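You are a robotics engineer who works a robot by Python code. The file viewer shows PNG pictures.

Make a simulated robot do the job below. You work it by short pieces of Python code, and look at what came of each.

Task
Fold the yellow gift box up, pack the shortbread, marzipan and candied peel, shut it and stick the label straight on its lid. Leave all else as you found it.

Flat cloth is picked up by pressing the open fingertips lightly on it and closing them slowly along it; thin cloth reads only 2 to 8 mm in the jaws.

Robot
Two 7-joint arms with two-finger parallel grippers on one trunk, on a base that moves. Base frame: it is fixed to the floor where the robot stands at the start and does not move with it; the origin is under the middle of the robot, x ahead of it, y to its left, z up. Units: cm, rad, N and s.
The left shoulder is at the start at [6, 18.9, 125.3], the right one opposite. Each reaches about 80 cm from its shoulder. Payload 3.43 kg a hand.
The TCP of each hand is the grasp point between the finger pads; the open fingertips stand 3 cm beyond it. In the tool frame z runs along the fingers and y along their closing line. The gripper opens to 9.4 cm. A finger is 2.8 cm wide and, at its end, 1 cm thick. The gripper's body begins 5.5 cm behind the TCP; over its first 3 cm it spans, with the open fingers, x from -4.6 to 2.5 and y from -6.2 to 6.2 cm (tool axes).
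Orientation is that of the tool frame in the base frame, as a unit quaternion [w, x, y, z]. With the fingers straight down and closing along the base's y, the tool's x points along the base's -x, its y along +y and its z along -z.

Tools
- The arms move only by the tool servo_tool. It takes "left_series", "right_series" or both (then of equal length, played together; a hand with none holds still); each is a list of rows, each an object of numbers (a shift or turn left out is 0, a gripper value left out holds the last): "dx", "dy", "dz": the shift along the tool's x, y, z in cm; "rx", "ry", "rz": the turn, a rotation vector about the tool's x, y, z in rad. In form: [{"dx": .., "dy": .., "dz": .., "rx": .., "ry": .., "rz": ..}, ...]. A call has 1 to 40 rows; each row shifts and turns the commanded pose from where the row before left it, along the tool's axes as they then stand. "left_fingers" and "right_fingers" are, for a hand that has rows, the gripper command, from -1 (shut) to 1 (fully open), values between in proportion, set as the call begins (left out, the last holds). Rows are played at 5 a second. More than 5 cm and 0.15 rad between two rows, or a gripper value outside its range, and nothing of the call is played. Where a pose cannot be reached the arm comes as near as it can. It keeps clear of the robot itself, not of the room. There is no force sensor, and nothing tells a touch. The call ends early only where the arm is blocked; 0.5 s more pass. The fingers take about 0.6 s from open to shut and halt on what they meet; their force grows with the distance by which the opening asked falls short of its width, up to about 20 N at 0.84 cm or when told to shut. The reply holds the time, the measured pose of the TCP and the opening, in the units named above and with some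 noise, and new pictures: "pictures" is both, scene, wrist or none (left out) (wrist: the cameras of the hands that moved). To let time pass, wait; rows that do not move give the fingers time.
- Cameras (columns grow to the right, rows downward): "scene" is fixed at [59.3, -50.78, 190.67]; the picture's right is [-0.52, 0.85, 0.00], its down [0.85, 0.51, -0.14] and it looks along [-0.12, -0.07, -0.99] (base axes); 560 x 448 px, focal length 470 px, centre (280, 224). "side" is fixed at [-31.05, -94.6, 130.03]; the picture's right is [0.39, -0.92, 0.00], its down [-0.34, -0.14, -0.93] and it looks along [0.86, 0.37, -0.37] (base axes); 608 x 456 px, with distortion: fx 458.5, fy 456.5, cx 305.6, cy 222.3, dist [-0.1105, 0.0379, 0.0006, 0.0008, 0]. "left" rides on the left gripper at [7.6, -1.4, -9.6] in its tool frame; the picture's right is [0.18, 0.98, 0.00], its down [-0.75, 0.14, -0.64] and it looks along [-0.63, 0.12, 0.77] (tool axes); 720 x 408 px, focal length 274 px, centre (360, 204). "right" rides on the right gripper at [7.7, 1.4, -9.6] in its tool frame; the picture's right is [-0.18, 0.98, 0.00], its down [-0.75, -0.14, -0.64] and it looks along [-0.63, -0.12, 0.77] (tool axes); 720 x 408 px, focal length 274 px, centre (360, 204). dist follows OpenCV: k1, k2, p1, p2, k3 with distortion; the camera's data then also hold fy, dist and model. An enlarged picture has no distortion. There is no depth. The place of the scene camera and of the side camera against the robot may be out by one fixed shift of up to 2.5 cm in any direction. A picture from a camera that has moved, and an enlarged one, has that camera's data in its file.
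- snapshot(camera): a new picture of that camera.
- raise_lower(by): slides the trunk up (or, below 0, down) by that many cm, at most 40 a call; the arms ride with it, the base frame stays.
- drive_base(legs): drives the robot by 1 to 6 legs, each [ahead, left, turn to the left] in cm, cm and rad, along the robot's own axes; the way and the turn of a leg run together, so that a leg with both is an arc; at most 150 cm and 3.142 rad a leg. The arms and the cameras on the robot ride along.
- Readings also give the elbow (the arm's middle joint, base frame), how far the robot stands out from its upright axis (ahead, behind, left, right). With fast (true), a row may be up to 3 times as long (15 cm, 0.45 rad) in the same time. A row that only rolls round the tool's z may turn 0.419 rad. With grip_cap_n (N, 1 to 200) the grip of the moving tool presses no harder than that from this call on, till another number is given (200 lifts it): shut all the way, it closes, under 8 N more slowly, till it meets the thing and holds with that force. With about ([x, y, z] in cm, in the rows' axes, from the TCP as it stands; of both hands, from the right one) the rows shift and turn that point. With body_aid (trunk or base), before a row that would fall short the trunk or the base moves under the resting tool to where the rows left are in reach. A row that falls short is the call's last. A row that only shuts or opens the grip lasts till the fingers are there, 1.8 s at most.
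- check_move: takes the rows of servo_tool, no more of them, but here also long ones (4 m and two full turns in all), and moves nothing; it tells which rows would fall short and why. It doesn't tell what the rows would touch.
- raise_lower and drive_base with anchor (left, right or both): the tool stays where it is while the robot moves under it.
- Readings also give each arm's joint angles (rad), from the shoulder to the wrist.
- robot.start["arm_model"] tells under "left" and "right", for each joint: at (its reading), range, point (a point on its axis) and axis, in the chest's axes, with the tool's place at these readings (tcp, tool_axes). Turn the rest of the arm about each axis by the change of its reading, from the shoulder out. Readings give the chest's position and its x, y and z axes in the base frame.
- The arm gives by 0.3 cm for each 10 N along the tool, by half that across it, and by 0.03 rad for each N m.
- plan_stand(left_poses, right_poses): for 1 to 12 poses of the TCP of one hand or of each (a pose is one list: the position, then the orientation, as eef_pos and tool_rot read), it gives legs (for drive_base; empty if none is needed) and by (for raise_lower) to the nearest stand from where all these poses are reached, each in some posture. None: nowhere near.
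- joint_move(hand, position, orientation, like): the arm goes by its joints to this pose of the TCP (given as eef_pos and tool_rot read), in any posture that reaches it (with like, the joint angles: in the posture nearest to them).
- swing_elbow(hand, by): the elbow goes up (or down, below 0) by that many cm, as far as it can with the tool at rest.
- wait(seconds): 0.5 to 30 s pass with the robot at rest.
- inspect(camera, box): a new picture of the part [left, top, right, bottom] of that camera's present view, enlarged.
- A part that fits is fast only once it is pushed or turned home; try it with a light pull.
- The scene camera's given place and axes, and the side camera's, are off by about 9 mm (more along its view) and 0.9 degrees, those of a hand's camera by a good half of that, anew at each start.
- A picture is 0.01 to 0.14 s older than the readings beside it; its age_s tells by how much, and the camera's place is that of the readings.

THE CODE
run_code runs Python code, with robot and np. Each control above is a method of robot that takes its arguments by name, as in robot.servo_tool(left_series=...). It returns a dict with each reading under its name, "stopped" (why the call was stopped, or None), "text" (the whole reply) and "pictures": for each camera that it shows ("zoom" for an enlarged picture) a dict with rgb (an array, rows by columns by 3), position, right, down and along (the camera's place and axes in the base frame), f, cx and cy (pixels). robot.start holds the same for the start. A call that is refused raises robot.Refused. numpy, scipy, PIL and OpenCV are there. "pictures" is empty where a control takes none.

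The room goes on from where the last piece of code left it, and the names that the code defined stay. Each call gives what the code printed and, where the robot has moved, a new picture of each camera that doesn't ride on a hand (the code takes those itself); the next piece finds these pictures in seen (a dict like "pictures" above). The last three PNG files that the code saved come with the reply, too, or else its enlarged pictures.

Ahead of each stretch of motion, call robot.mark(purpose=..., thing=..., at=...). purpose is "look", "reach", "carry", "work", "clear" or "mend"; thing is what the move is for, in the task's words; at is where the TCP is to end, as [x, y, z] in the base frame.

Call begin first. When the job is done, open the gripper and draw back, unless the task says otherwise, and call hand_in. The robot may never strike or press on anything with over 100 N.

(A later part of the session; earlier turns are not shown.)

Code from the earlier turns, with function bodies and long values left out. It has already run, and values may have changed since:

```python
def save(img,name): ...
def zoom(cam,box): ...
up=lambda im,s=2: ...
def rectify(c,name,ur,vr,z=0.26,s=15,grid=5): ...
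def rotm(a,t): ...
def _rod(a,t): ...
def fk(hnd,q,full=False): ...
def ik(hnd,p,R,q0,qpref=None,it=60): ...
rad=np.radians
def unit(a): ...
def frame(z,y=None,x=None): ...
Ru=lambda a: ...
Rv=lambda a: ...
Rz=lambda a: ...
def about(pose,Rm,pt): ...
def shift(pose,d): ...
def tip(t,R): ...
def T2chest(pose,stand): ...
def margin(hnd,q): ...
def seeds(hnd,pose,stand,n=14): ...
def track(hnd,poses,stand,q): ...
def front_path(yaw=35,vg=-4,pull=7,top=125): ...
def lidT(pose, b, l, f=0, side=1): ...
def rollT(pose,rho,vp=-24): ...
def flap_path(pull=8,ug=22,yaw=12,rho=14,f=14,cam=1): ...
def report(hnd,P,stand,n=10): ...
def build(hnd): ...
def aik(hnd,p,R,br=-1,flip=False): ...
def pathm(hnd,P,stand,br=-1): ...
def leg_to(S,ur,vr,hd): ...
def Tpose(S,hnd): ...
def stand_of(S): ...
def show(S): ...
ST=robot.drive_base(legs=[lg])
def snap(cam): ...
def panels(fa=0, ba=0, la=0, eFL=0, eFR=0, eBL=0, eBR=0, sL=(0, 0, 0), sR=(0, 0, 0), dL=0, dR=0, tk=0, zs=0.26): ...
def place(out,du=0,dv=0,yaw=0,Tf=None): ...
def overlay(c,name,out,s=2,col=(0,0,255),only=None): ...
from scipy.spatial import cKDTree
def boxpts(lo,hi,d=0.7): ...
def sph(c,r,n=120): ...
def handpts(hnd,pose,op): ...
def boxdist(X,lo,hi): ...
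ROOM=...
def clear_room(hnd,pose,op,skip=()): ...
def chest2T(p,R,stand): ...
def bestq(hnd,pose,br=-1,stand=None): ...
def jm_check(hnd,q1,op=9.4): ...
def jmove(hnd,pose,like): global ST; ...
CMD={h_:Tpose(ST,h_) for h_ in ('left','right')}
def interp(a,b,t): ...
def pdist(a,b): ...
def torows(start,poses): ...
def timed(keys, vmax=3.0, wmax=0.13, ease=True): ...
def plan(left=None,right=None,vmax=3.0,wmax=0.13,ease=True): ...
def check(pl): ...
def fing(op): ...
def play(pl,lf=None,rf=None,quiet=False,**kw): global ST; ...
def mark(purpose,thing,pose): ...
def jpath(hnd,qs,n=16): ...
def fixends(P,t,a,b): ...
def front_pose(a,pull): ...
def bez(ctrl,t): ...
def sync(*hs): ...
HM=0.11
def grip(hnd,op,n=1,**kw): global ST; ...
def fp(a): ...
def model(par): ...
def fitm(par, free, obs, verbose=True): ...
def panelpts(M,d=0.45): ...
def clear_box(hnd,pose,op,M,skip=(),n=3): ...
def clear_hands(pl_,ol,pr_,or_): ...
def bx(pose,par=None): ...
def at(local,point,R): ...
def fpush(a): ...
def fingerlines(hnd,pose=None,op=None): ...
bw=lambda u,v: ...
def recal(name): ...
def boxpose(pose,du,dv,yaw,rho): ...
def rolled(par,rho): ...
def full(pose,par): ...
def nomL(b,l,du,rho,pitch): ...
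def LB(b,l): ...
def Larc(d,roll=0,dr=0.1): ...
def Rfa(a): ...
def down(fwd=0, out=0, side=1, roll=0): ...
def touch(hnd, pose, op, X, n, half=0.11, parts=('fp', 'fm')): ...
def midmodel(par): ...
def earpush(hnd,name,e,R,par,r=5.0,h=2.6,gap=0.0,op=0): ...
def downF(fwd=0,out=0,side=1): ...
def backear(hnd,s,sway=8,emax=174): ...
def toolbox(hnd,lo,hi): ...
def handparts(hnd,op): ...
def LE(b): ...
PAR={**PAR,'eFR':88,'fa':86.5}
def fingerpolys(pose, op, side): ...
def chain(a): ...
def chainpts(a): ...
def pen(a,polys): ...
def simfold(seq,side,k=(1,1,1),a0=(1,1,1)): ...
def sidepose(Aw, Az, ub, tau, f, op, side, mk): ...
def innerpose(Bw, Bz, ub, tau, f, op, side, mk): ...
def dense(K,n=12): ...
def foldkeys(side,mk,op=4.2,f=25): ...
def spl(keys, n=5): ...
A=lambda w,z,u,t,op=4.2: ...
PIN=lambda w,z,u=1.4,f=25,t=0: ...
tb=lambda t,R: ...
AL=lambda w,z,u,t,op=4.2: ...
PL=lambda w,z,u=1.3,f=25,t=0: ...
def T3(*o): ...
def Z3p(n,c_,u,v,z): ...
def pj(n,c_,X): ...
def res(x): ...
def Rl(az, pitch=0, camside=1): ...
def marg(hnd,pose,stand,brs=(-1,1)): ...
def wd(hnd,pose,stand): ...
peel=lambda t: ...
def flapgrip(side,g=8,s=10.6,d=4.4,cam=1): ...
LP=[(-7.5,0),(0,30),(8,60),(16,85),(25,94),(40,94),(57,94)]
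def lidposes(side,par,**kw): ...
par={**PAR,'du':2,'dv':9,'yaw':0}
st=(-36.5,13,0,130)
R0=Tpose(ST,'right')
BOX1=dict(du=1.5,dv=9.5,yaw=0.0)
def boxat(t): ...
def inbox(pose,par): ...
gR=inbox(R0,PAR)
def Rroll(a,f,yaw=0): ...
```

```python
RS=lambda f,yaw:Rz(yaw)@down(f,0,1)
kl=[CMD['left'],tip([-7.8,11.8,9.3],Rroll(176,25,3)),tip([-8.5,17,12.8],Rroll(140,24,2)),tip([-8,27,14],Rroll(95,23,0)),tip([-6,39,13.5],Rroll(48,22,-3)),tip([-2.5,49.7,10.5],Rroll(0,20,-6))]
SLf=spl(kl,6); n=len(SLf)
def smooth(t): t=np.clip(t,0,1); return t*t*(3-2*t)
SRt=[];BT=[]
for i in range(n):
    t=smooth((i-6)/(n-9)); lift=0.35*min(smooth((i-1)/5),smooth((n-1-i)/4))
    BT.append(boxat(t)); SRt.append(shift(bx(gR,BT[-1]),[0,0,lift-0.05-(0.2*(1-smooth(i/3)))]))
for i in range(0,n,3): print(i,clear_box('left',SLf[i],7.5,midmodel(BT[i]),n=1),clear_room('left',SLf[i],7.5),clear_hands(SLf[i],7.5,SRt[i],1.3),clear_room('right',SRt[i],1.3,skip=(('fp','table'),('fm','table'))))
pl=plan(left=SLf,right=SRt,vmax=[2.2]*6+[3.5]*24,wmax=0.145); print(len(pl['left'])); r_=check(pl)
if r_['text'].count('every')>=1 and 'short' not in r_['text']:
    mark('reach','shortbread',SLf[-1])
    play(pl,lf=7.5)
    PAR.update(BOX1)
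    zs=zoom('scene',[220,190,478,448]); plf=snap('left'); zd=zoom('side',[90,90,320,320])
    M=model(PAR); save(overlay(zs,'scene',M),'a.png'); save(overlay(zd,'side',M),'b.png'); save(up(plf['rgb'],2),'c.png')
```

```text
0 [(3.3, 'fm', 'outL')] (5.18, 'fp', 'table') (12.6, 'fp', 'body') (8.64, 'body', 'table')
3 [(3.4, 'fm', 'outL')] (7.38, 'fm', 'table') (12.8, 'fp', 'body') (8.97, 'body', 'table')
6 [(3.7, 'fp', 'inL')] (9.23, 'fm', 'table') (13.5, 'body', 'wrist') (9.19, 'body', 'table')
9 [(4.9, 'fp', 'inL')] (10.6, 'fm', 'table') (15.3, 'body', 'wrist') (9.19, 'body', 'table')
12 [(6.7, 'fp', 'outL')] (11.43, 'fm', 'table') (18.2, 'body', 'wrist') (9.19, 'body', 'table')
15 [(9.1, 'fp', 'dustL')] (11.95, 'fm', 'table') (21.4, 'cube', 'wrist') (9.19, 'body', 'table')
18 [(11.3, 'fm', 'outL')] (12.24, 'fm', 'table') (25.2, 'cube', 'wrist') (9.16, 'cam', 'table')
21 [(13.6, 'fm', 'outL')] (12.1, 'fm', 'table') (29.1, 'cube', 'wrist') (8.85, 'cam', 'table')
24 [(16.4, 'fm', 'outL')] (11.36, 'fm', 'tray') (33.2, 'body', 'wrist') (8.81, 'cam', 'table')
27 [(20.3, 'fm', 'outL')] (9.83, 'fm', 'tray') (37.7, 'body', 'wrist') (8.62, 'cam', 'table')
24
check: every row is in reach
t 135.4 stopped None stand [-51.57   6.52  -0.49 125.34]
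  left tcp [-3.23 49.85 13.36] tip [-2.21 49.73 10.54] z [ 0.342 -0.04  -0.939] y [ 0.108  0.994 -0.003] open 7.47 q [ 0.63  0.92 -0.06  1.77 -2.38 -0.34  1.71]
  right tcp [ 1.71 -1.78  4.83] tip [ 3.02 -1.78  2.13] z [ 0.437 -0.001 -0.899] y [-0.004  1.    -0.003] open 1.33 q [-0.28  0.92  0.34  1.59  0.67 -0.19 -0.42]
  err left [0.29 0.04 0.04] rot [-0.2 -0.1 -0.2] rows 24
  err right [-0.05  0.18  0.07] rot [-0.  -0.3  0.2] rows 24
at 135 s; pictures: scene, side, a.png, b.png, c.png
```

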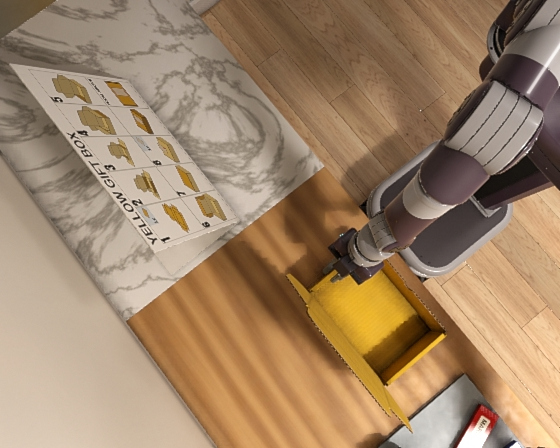

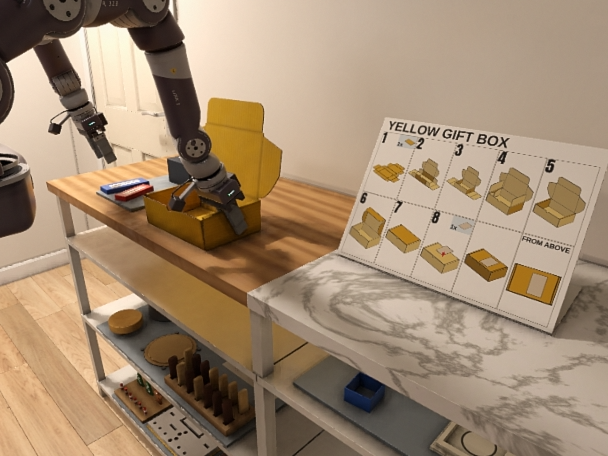

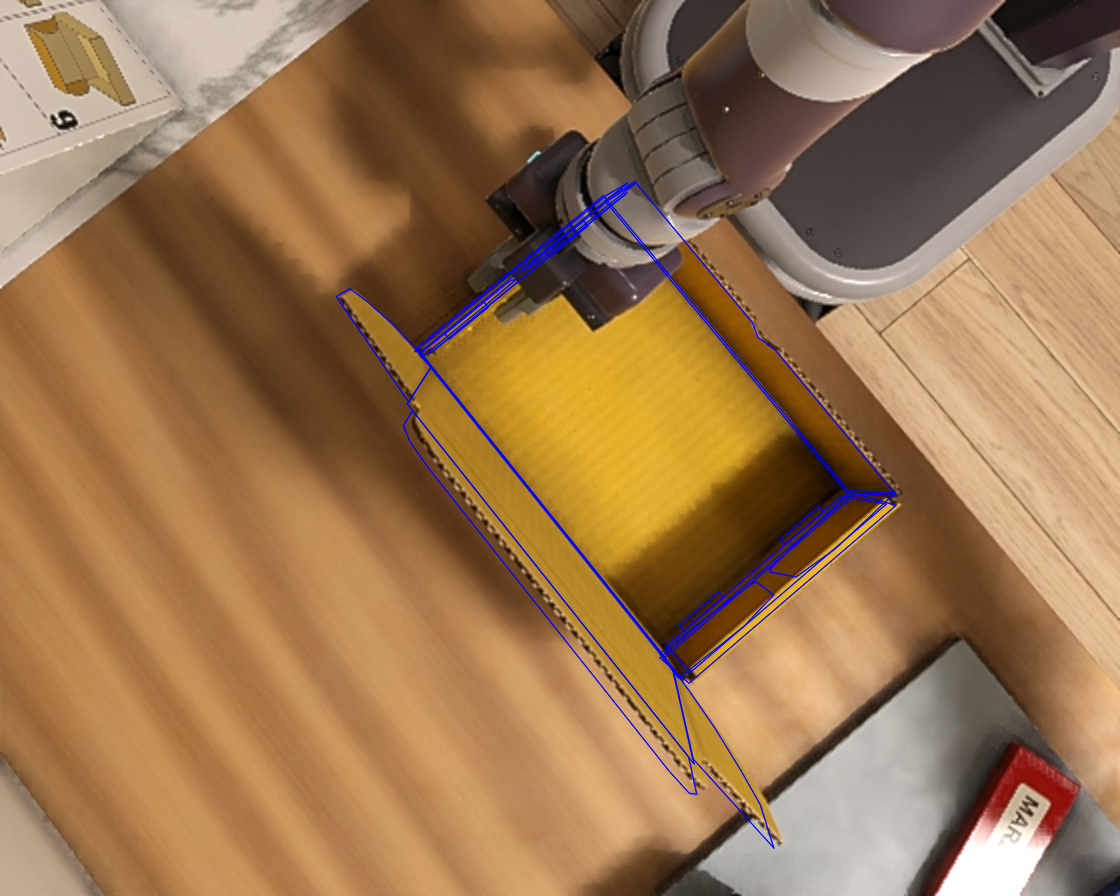

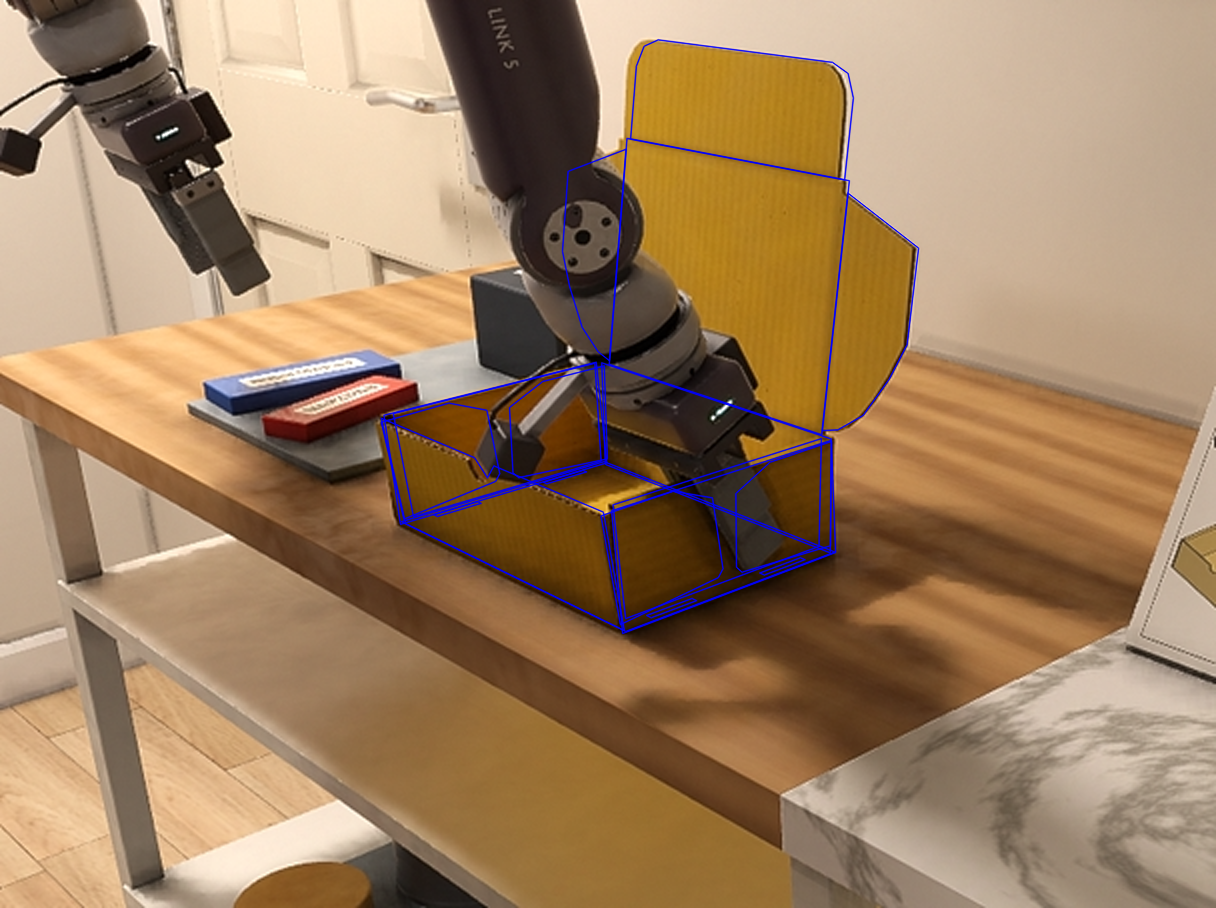

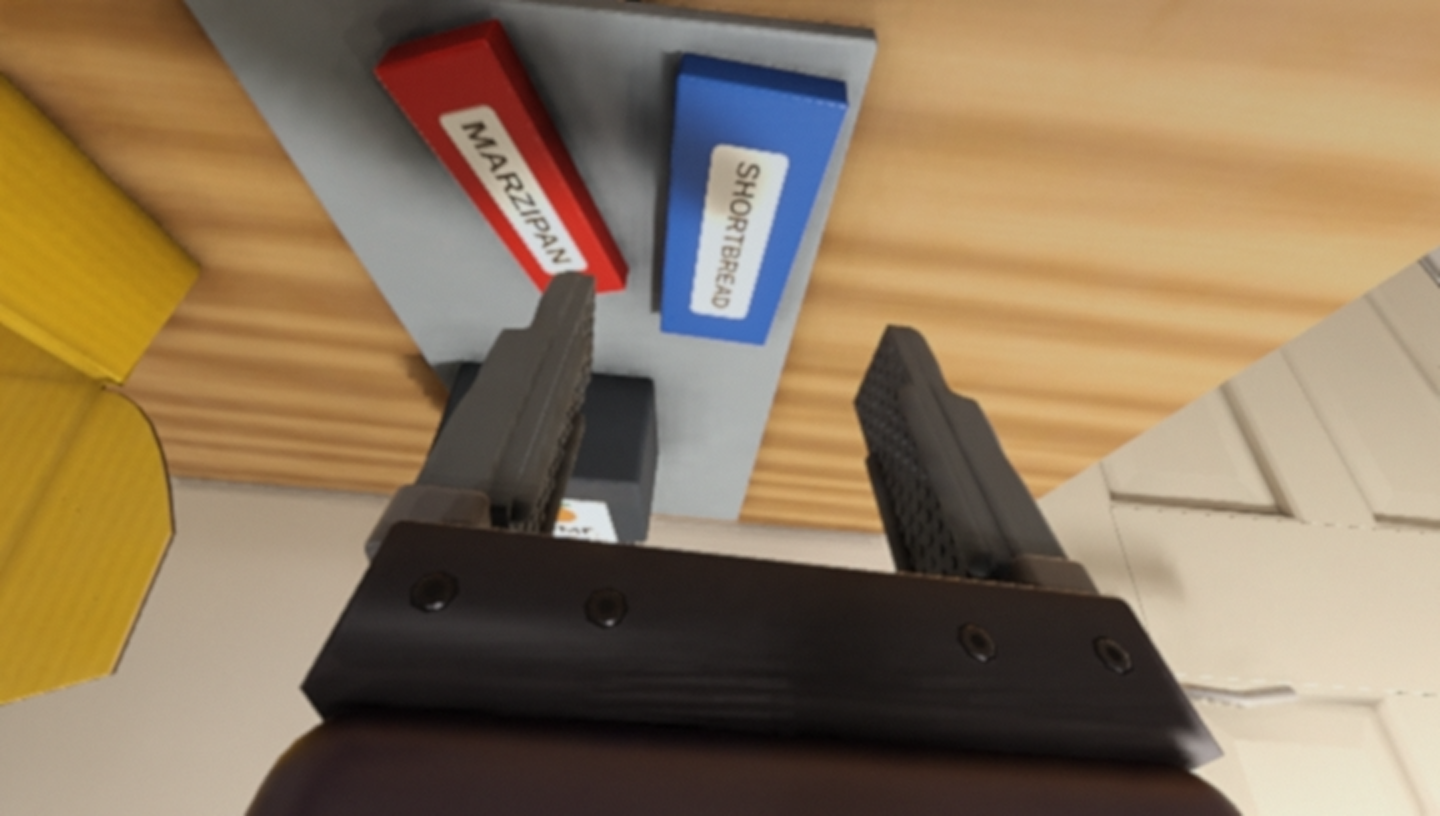

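```python
zd2=zoom('side',[95,168,160,210]); zl=zoom('left',[170,0,470,185])
save(up(zd2['rgb'],2),'a.png'); save(up(zl['rgb'],2),'b.png')
save(np.hstack([rectify(zl,'left',(-8,12),(35,55),z=2.38,s=30,grid=2),rectify(zd2,'side',(-8,12),(35,55),z=2.38,s=30,grid=2)]),'c.png')
```

```text
at 135 s; pictures: a.png, b.png, c.png
```

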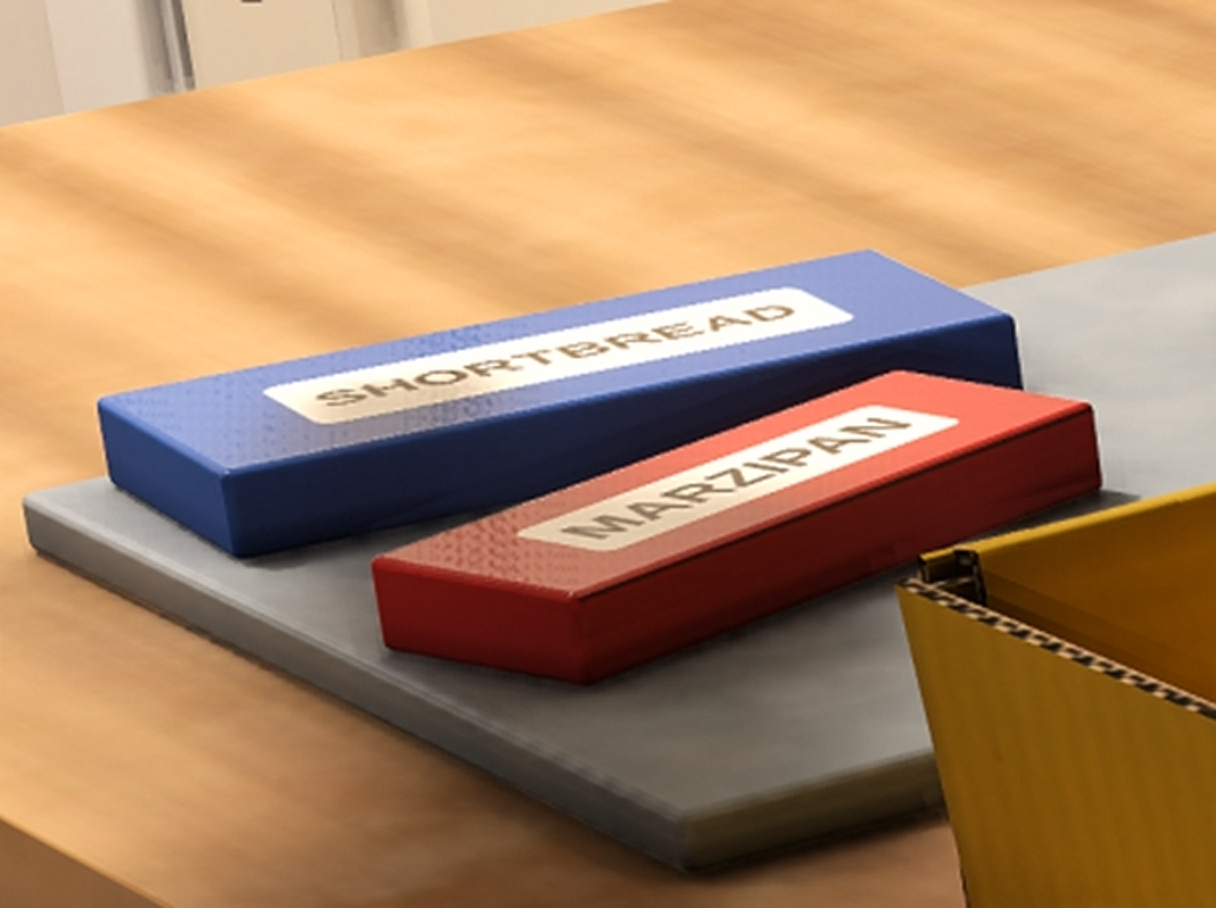

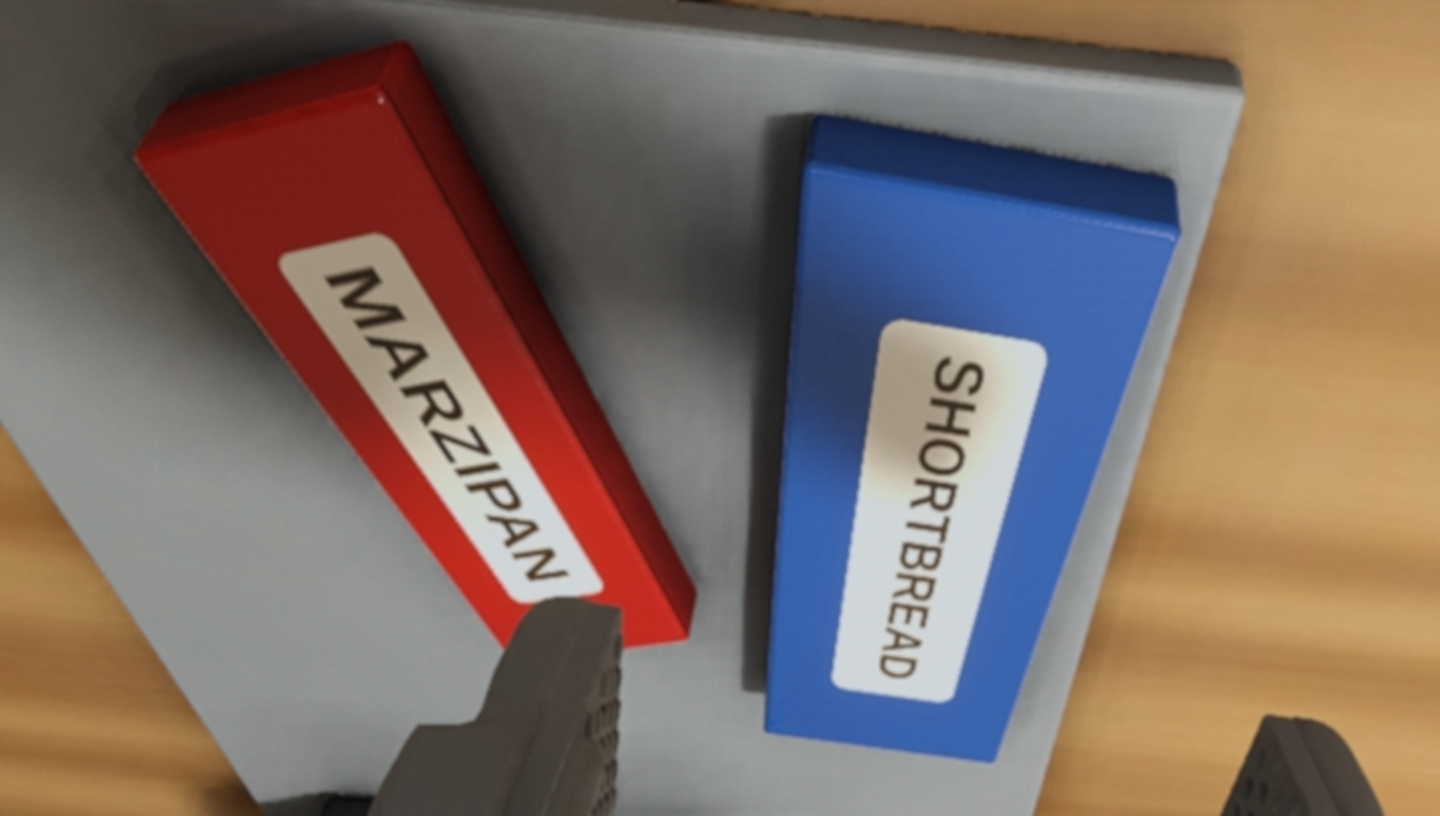

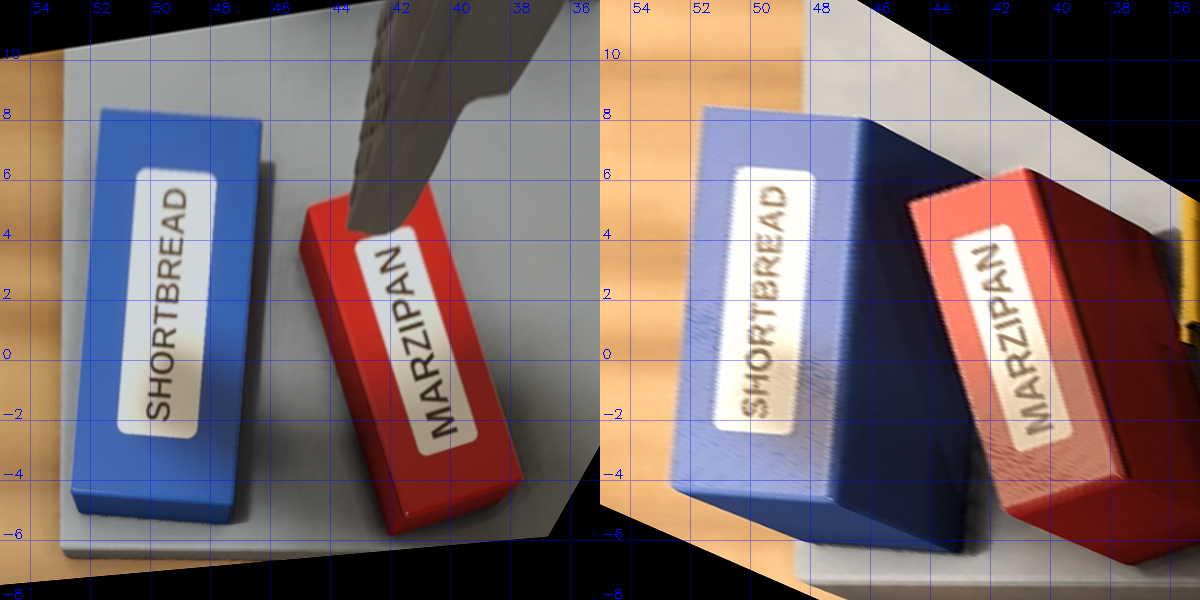

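```python
sync()
RSb=RS(20,-4.5); gS=tip([1.85+0.3,49.45-0.02,1.6],RSb)
kl=[CMD['left'],tip([0.6,49.55,5.2],RSb),gS]
r0=CMD['right']; kr=[r0,shift(r0,[-0.3,0,0.9]),shift(r0,[-3.4,-0.2,7.5])]
SL_=spl(kl,4); SR_=[interp(kr[0],kr[1],t) for t in (0.1,0.3,0.6,1)]+[interp(kr[1],kr[2],t) for t in (0.25,0.5,0.75,1)]
pl=plan(left=SL_,right=SR_,vmax=[2.2]*4+[1.7]*4); check(pl)
mark('reach','shortbread',gS)
play(pl,lf=6.9,rf=4.0)
plf=snap('left'); zd2=zoom('side',[95,160,165,215]); save(up(plf['rgb'],2),'a.png'); save(up(zd2['rgb'],2),'b.png')
```

```text
check: every row is in reach
t 137.5 stopped None stand [-51.57   6.52  -0.49 125.34]
  left tcp [ 0.82 49.31  4.51] tip [ 1.84 49.23  1.69] z [ 0.341 -0.027 -0.94 ] y [0.079 0.997 0.   ] open 6.89 q [ 0.57  1.2  -0.05  1.5  -2.33 -0.28  1.74]
  right tcp [-1.64 -2.1  12.44] tip [-0.34 -2.11  9.74] z [ 0.436 -0.003 -0.9  ] y [-0.004  1.    -0.006] open 4.0 q [-0.3   0.7   0.27  1.87  0.78 -0.18 -0.52]
  err left [-0.31 -0.2   0.09] rot [-0. -0. -0.] rows 9
  err right [ 0.05 -0.12  0.11] rot [-0.1  0.1 -0. ] rows 9
at 138 s; pictures: scene, side, a.png, b.png
```

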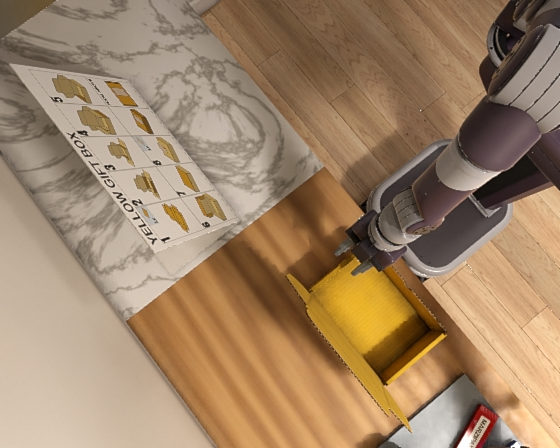

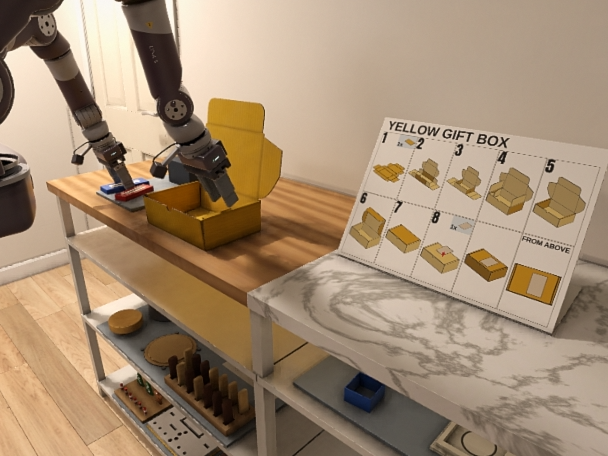

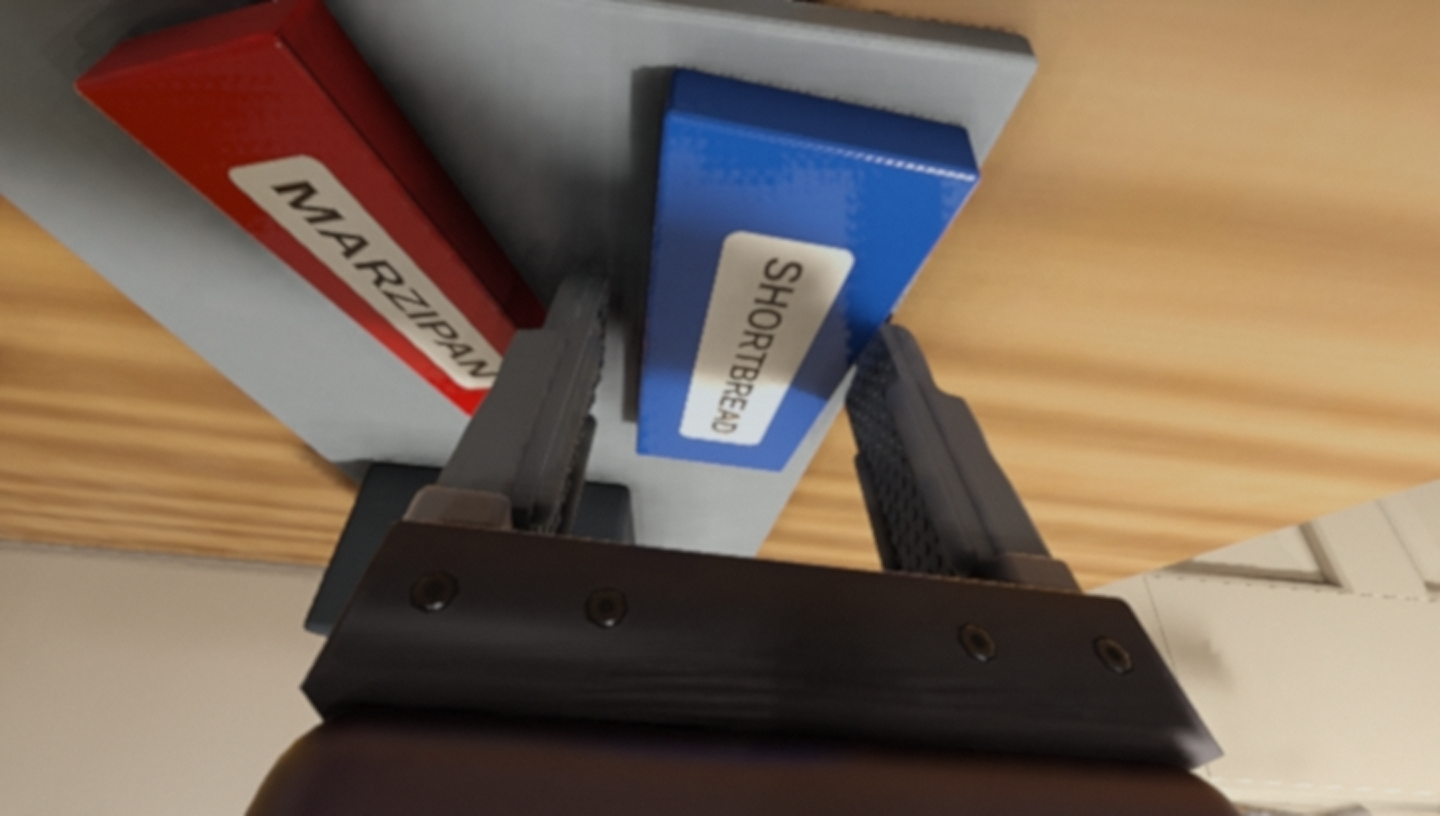

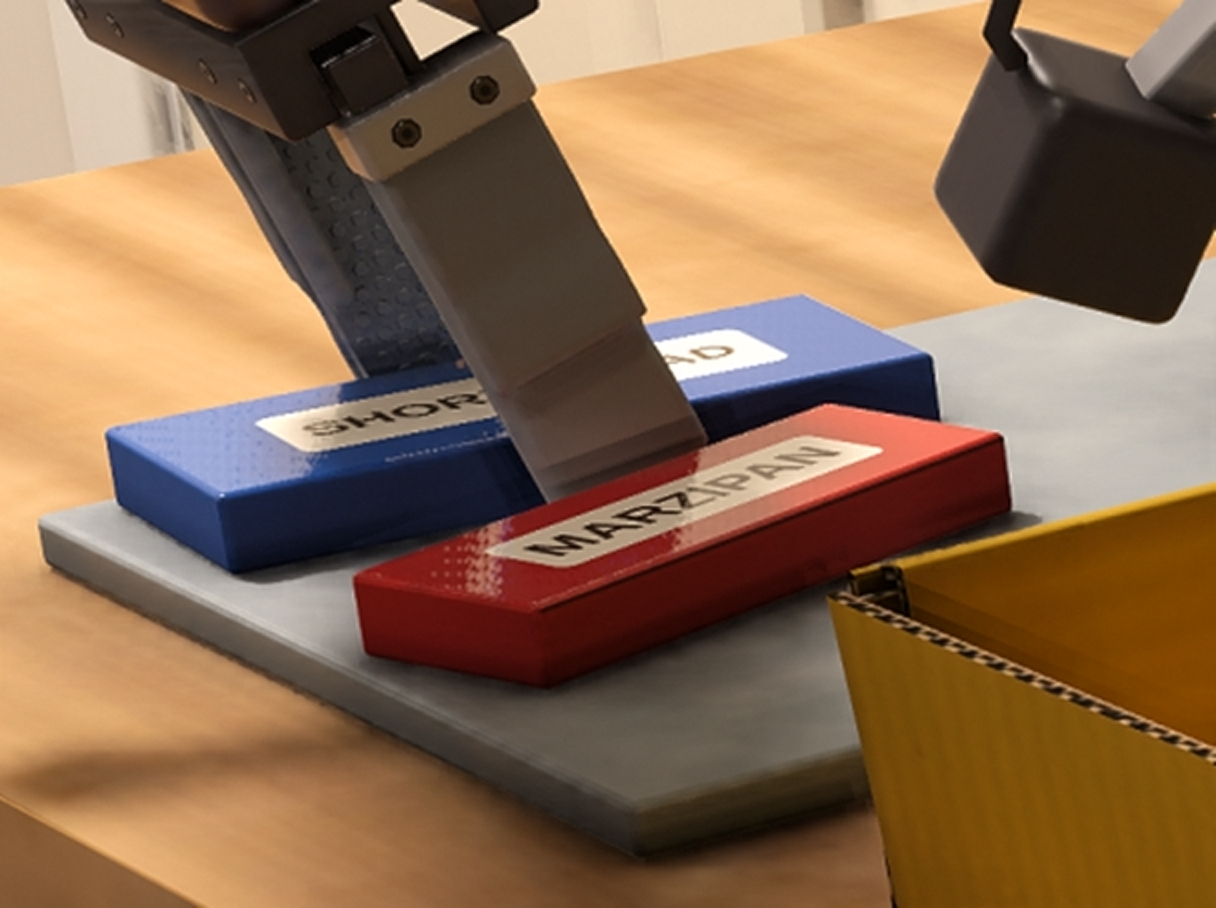

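```python
sync('left')
pl={'left':[tip([2.0,49.42,1.62],RSb)]*3}
play(pl,lf=0,grip_cap_n=12)
zs=zoom('scene',[280,235,480,435]); zd=zoom('side',[130,150,290,270])
M=model(PAR); save(overlay(zs,'scene',M,only=['base','front','back','out','lid','dust']),'a.png'); save(up(zd['rgb'],2),'b.png'); save(up(zs['rgb'],2),'c.png')
```

```text
t 138.3 stopped None stand [-51.57   6.52  -0.49 125.34]
  left tcp [ 1.09 49.68  4.38] tip [ 2.1  49.6   1.56] z [ 0.337 -0.027 -0.941] y [ 0.078  0.997 -0.001] open 5.48 q [ 0.57  1.22 -0.06  1.49 -2.36 -0.29  1.77]
  right tcp [-1.64 -2.1  12.42] tip [-0.34 -2.11  9.72] z [ 0.436 -0.003 -0.9  ] y [-0.004  1.    -0.006] open 4.0 q [-0.3   0.7   0.27  1.87  0.79 -0.18 -0.52]
  err left [ 0.11  0.18 -0.06] rot [-0.   0.2  0. ] rows 3
at 138 s; pictures: scene, side, a.png, b.png, c.png
```

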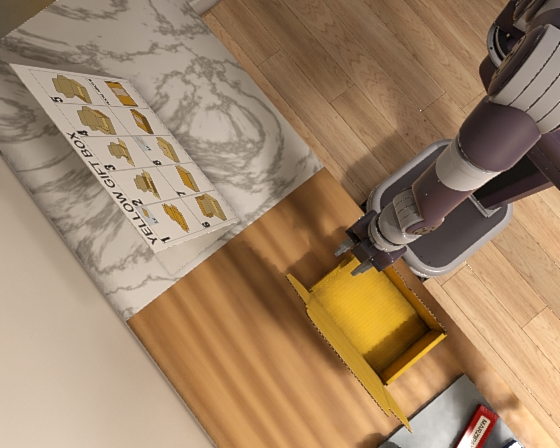

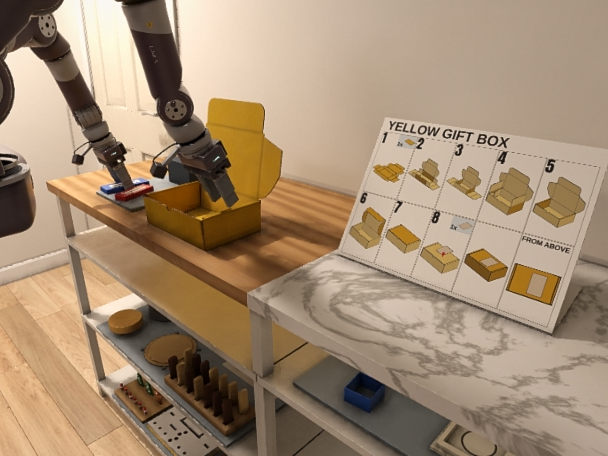

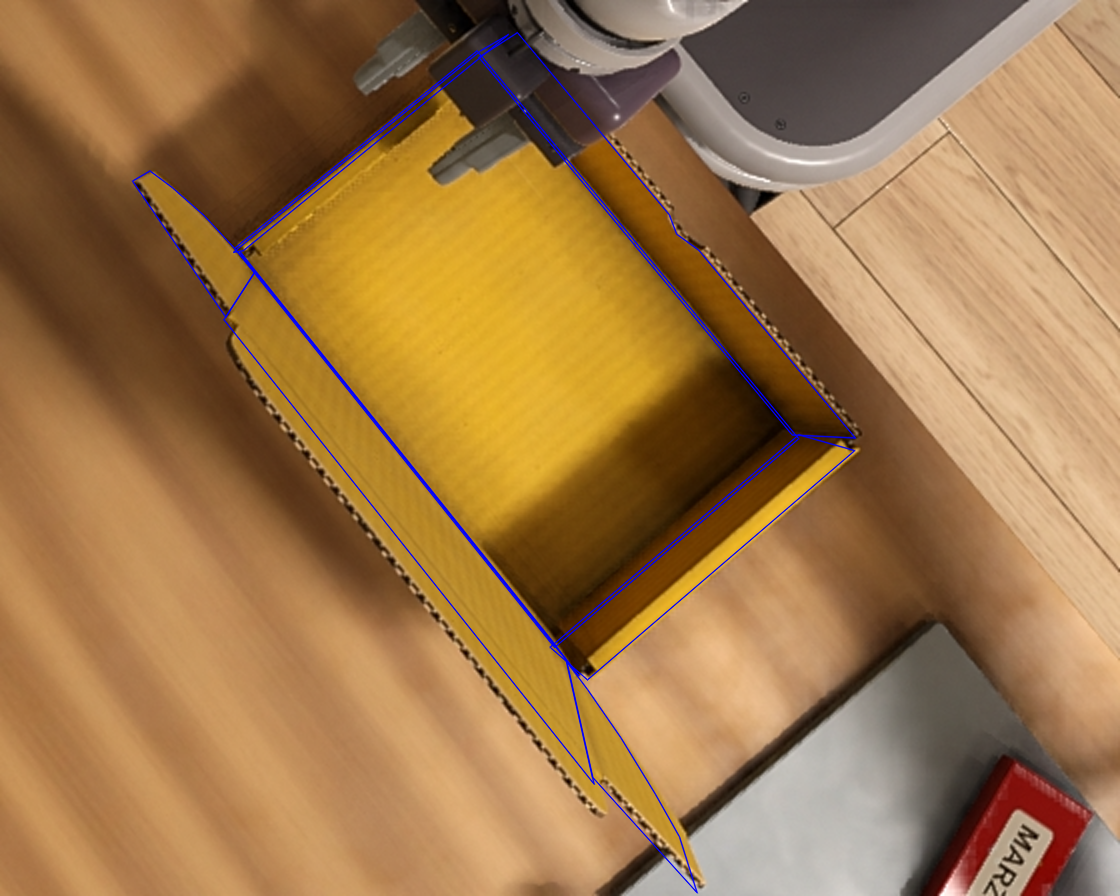

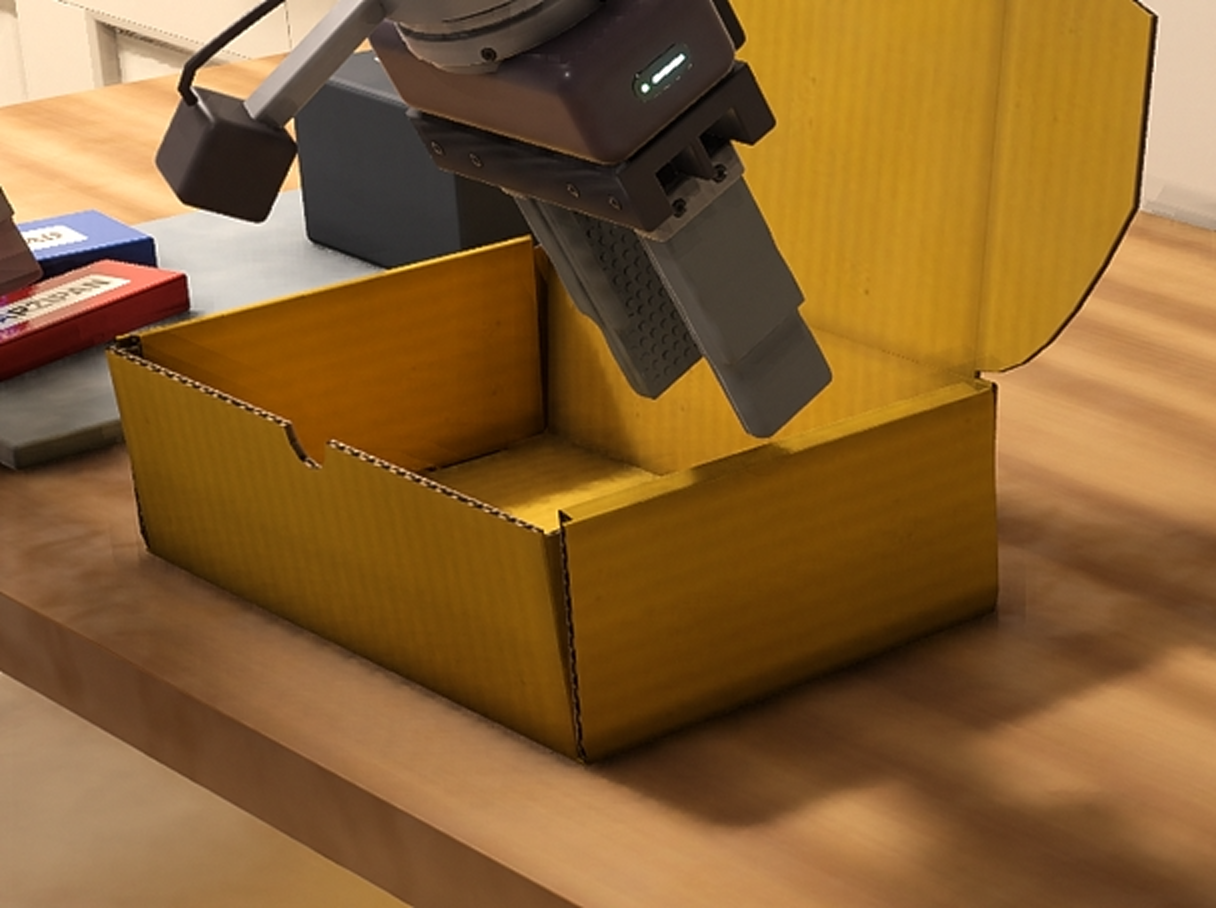

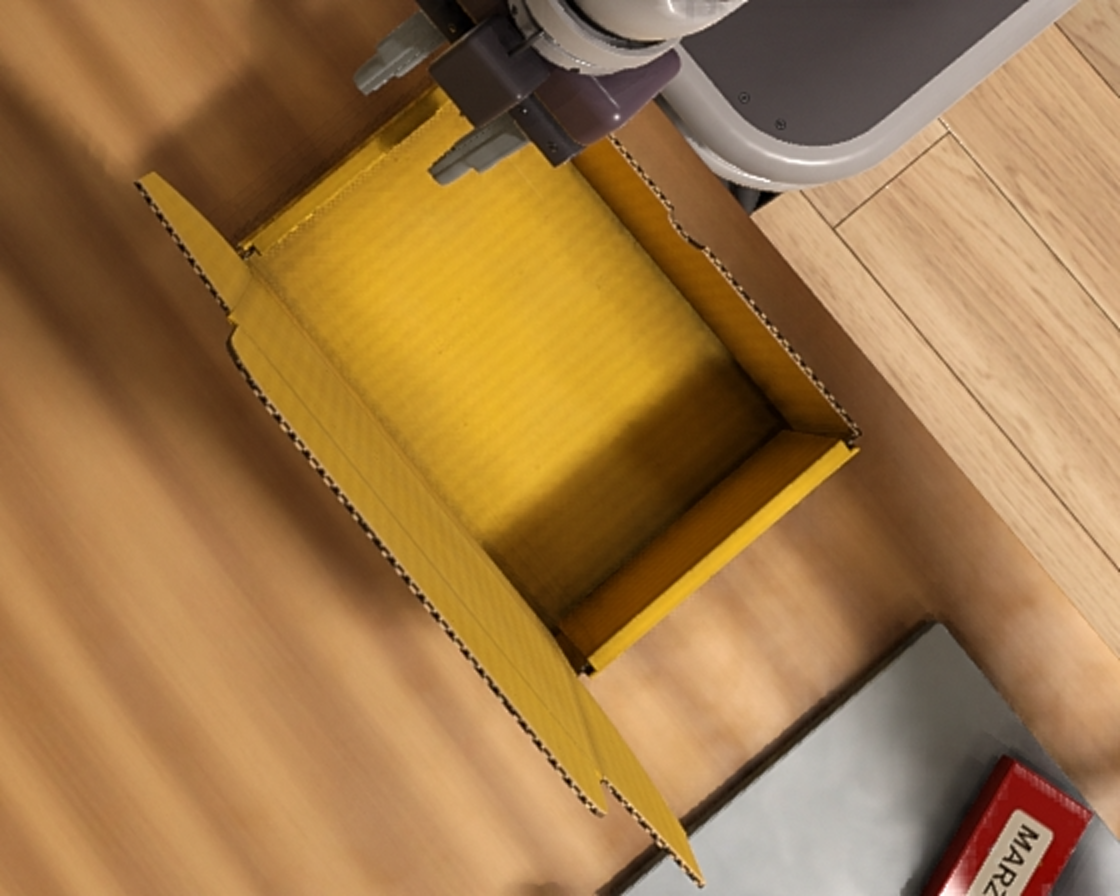

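```python
obs=[('side',zd,'outR',0,582,760),('side',zd,'outR',1,564,522),('side',zd,'outR',2,992,390),('side',zd,'outR',3,996,607),('side',zd,'base',3,148,548),('side',zd,'front',5,110,348),('side',zd,'front',1,547,532),('side',zd,'dustR',5,1155,14),
('scene',zs,'dustL',5,704,883),('scene',zs,'dustR',5,140,183),('scene',zs,'front',5,857,435),('scene',zs,'outL',1,856,449),('scene',zs,'outL',2,593,671),('scene',zs,'lid',2,603,778),('scene',zs,'lid',1,232,319)]
PAR=fitm(PAR,['du','dv','yaw','fa','la','sL1','sR1'],obs)
sync()
g0=CMD['left']; gt=g0[0]+3*g0[1][:,2]
offS=Rz(4.5)@(gt-np.array([1.85,49.6,1.0]))   # fingertips against the pack's bottom centre, in the pack's axes
print(offS)
def packpose(u,v,h,off,f=20): return bx(tip(np.array([u,v,0.22+h])+off,down(f,0,1)))
kl=[g0,shift(g0,[-0.3,-0.5,3.5]),tip([0.8,42,10.2],RS(20,-3.5)),tip([0.6,27,12.4],RS(20,-2)),packpose(0.2,0.5,10.3,offS),packpose(0.4,-5.2,7.0,offS),packpose(0.55,-5.85,3.0,offS),packpose(0.6,-5.9,0.05,offS)]
SL_=spl(kl,4)
parkR=tip([-13,-20,23],frame([0.25,0.1,-1],x=[-0.35,-1,0]))
kr=[CMD['right'],tip([-5,-6,14],interp(CMD['right'],parkR,0.25)[1]),parkR]; SR_=spl(kr,8); SR_+= [parkR]*(len(SL_)-len(SR_))
M=midmodel(PAR); PPt=np.vstack(list(panelpts(M).values())); tr=cKDTree(PPt)
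def packclear(pose,off,L,W,Hh,f=20):
    Rp=pose[1]@down(f,0,1).T; c=pose[0]+3*pose[1][:,2]-Rp@off; X=c+boxpts([-L/2,-W/2,0],[L/2,W/2,Hh],.4)@Rp.T
    return round(float(tr.query(X[X[:,2]>0.9])[0].min()),1),c.round(1)
for i in range(1,len(SL_),2): print(i,clear_box('left',SL_[i],5.5,M,n=1),packclear(SL_[i],offS,12.75,5.45,1.4),clear_room('left',SL_[i],5.5),clear_hands(SL_[i],5.5,SR_[i],4),clear_box('right',SR_[i],4,M,n=1))
pl=plan(left=SL_,right=SR_,vmax=[2.2]*4+[3.6]*12+[2.6]*4+[2.0]*4+[1.3]*4); print(len(pl['left'])); check(pl)
```

```text
{'du': 1.3, 'fa': 84.89, 'dv': 9.48, 'yaw': 0.35, 'eFL': 88, 'eFR': 90, 'ba': 86.5, 'la': -7.06, 'dL': 0.11, 'dR': 1.05, 'eBR': 90, 'eBL': 88, 'sR1': 88.75, 'sR2': 80, 'sR3': 98, 'sL1': 88.98, 'sL2': 82, 'sL3': 98}
res [ 1.  3.  1.  4. -2. -2. -1. -3.  1. -2.  0. -3. -1. -5. -1. -1.  2.  4.
 -3. -4.  2. -2.  2. -5. -1.  4.  0.  1. -2. -2.]
[0.25102036 0.01970862 0.55704352]
1 [(20.8, 'body', 'dustL')] (22.3, array([ 1.7, 49.6,  2.8])) (1.89, 'fp', 'tray') (42.8, 'body', 'body') [(2.8, 'fp', 'inR')]
3 [(20.4, 'body', 'dustL')] (21.2, array([ 1.5, 49.1,  4.5])) (3.63, 'fp', 'tray') (43.2, 'body', 'body') [(3.7, 'fp', 'inR')]
5 [(18.3, 'fm', 'dustL')] (17.8, array([ 1.1, 46.4,  7.4])) (6.48, 'fp', 'tray') (41.6, 'body', 'body') [(4.7, 'fp', 'inR')]
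7 [(14.8, 'fm', 'dustL')] (13.3, array([ 0.5, 42. ,  9.6])) (8.77, 'fp', 'tray') (38.5, 'body', 'body') [(6.1, 'fp', 'outR')]
9 [(10.1, 'fm', 'dustL')] (6.8, array([ 0.2, 34.9, 11.3])) (10.47, 'fp', 'tray') (34.6, 'body', 'body') [(9.4, 'fp', 'outR')]
11 [(5.0, 'fm', 'outL')] (3.4, array([ 0.3, 27. , 11.8])) (10.99, 'fp', 'tray') (31.1, 'body', 'body') [(13.3, 'fp', 'outR')]
13 [(4.4, 'fp', 'inL')] (2.7, array([ 0.9, 18. , 11.7])) (11.76, 'fp', 'table') (26.1, 'wrist', 'cube') [(18.1, 'fp', 'outR')]
15 [(6.9, 'fm', 'lid')] (2.0, array([ 1.5, 10. , 10.5])) (10.6, 'fm', 'table') (22.3, 'wrist', 'cube') [(23.4, 'fp', 'outR')]
17 [(5.0, 'fm', 'inR')] (1.7, array([1.6, 6.5, 9.2])) (9.28, 'fp', 'table') (19.0, 'wrist', 'cube') [(23.4, 'fp', 'outR')]
19 [(2.4, 'fm', 'inR')] (1.3, array([1.7, 4.3, 7.2])) (7.3, 'fm', 'table') (17.2, 'wrist', 'cube') [(23.4, 'fp', 'outR')]
21 [(1.4, 'fm', 'inR')] (1.1, array([1.8, 3.7, 5.3])) (5.34, 'fp', 'table') (17.0, 'wrist', 'cube') [(23.4, 'fp', 'outR')]
23 [(1.2, 'fm', 'inR')] (0.9, array([1.9, 3.6, 3.2])) (3.3, 'fm', 'table') (17.4, 'wrist', 'cube') [(23.4, 'fp', 'outR')]
25 [(1.0, 'fm', 'inR')] (0.8, array([1.9, 3.6, 1.7])) (1.77, 'fp', 'table') (17.9, 'wrist', 'cube') [(23.4, 'fp', 'outR')]
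27 [(0.2, 'fm', 'base')] (0.7, array([1.9, 3.6, 0.3])) (0.35, 'fm', 'table') (18.1, 'wrist', 'fp') [(23.4, 'fp', 'outR')]
22
check: left hand would fall short: row 10, 11, 12, 13, 14, 15, 16 (row 10: joint 5 at its end (1 is at the shoulder); short by 0.9 cm and 0.0 rad; the last pose is in reach with the trunk moved by 15.0 cm; with body_aid the robot looks for a place from which the rows are in reach)
at 138 s; pictures: scene, side
```

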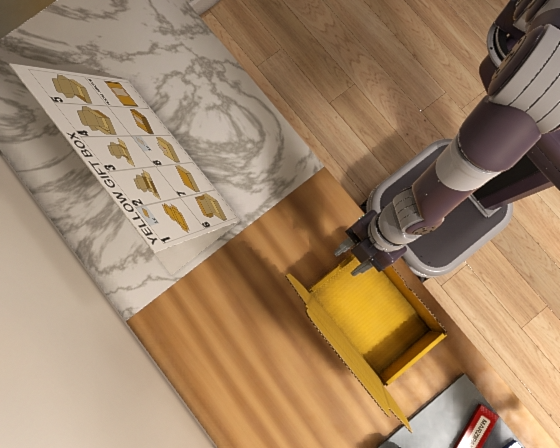

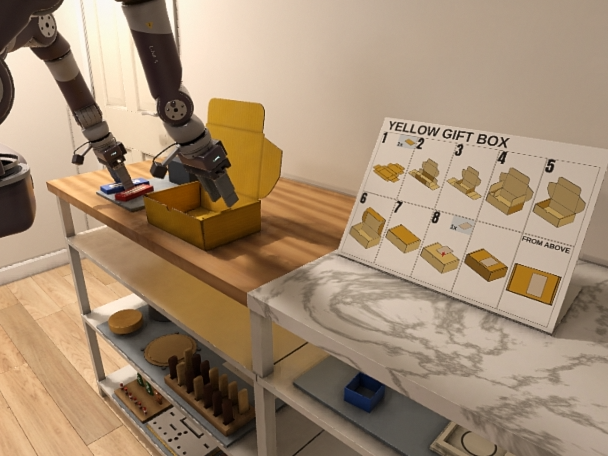

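```python
def carryS(df,du):
    P=lambda u,v,h,d=0:bx(tip(np.array([u,v,0.22+h])+offS,down(20+d,0,1)))
    kl=[g0,shift(g0,[-0.3,-0.5,3.5]),tip([0.8+du*0.6,42,10.5],RS(20+df*0.6,-3.5)),tip([0.6+du,27,13],RS(20+df,-2)),P(0.2+du*0.3,0.5,10.5,df*0.4),P(0.4,-5.2,7.0),P(0.55,-5.85,3.0),P(0.6,-5.9,0.05)]
    return spl(kl,4)
for df,du in ((6,0),(10,0),(14,0),(8,-3)):
    SL_=carryS(df,du); pl=plan(left=SL_,right=SR_,vmax=[2.2]*4+[3.6]*12+[2.6]*4+[2.0]*4+[1.3]*4); print(df,du,len(pl['left']),min(packclear(P,offS,12.75,5.45,1.4)[0] for P in SL_[:19]),end=' '); check(pl)
```

```text
6 0 22 1.5 check: every row is in reach
10 0 22 1.5 check: every row is in reach
14 0 22 1.5 check: every row is in reach
8 -3 22 1.6 check: every row is in reach
at 138 s; pictures: scene, side
```

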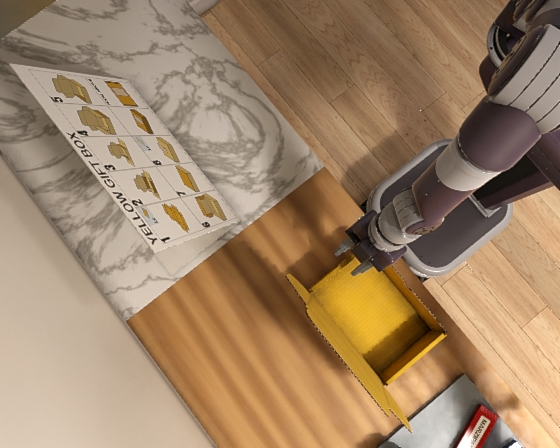

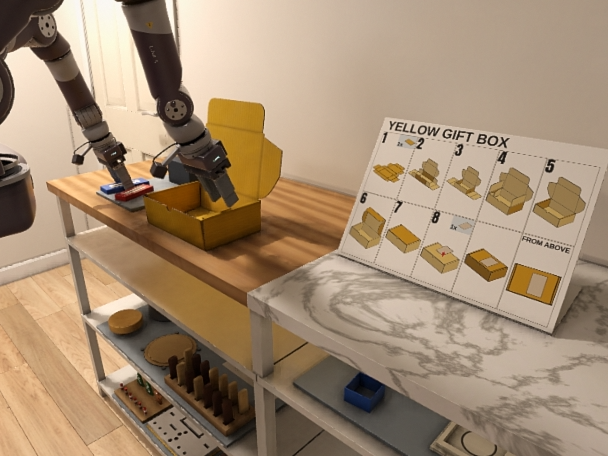

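```python
SL_=carryS(10,-1); pl=plan(left=SL_,right=SR_,vmax=[2.2]*4+[3.6]*12+[2.4]*4+[1.8]*4+[1.2]*4); r_=check(pl)
if r_['text'].startswith('every'):
    mark('carry','shortbread',SL_[-1])
    play(pl)
    plf=snap('left'); zs=zoom('scene',[280,235,480,435]); zd=zoom('side',[130,130,290,270])
    save(up(plf['rgb'],2),'a.png'); save(overlay(zs,'scene',model(PAR),only=['base']),'b.png'); save(up(zd['rgb'],2),'c.png')
```

```text
check: every row is in reach
t 144.0 stopped None stand [-51.6    6.29  -0.49 125.35]
  left tcp [1.39 3.16 3.67] tip [2.41 3.16 0.85] z [ 0.34   0.001 -0.94 ] y [-0.004  1.    -0.001] open 5.45 q [-0.49  0.81  0.85  0.87 -0.53  0.34  0.98]
  right tcp [-13.73 -20.26  25.68] tip [-13.01 -19.98  22.78] z [ 0.242  0.096 -0.966] y [-0.924  0.328 -0.199] open 4.0 q [ 0.33  0.4  -0.25  2.46 -2.65 -0.37  1.11]
  err left [ 0.23 -0.44  0.02] rot [-0.   0.1 -0.1] rows 23
  err right [-0.01  0.03 -0.22] rot [ 0.   0.  -0.2] rows 23
at 144 s; pictures: scene, side, a.png, b.png, c.png
```

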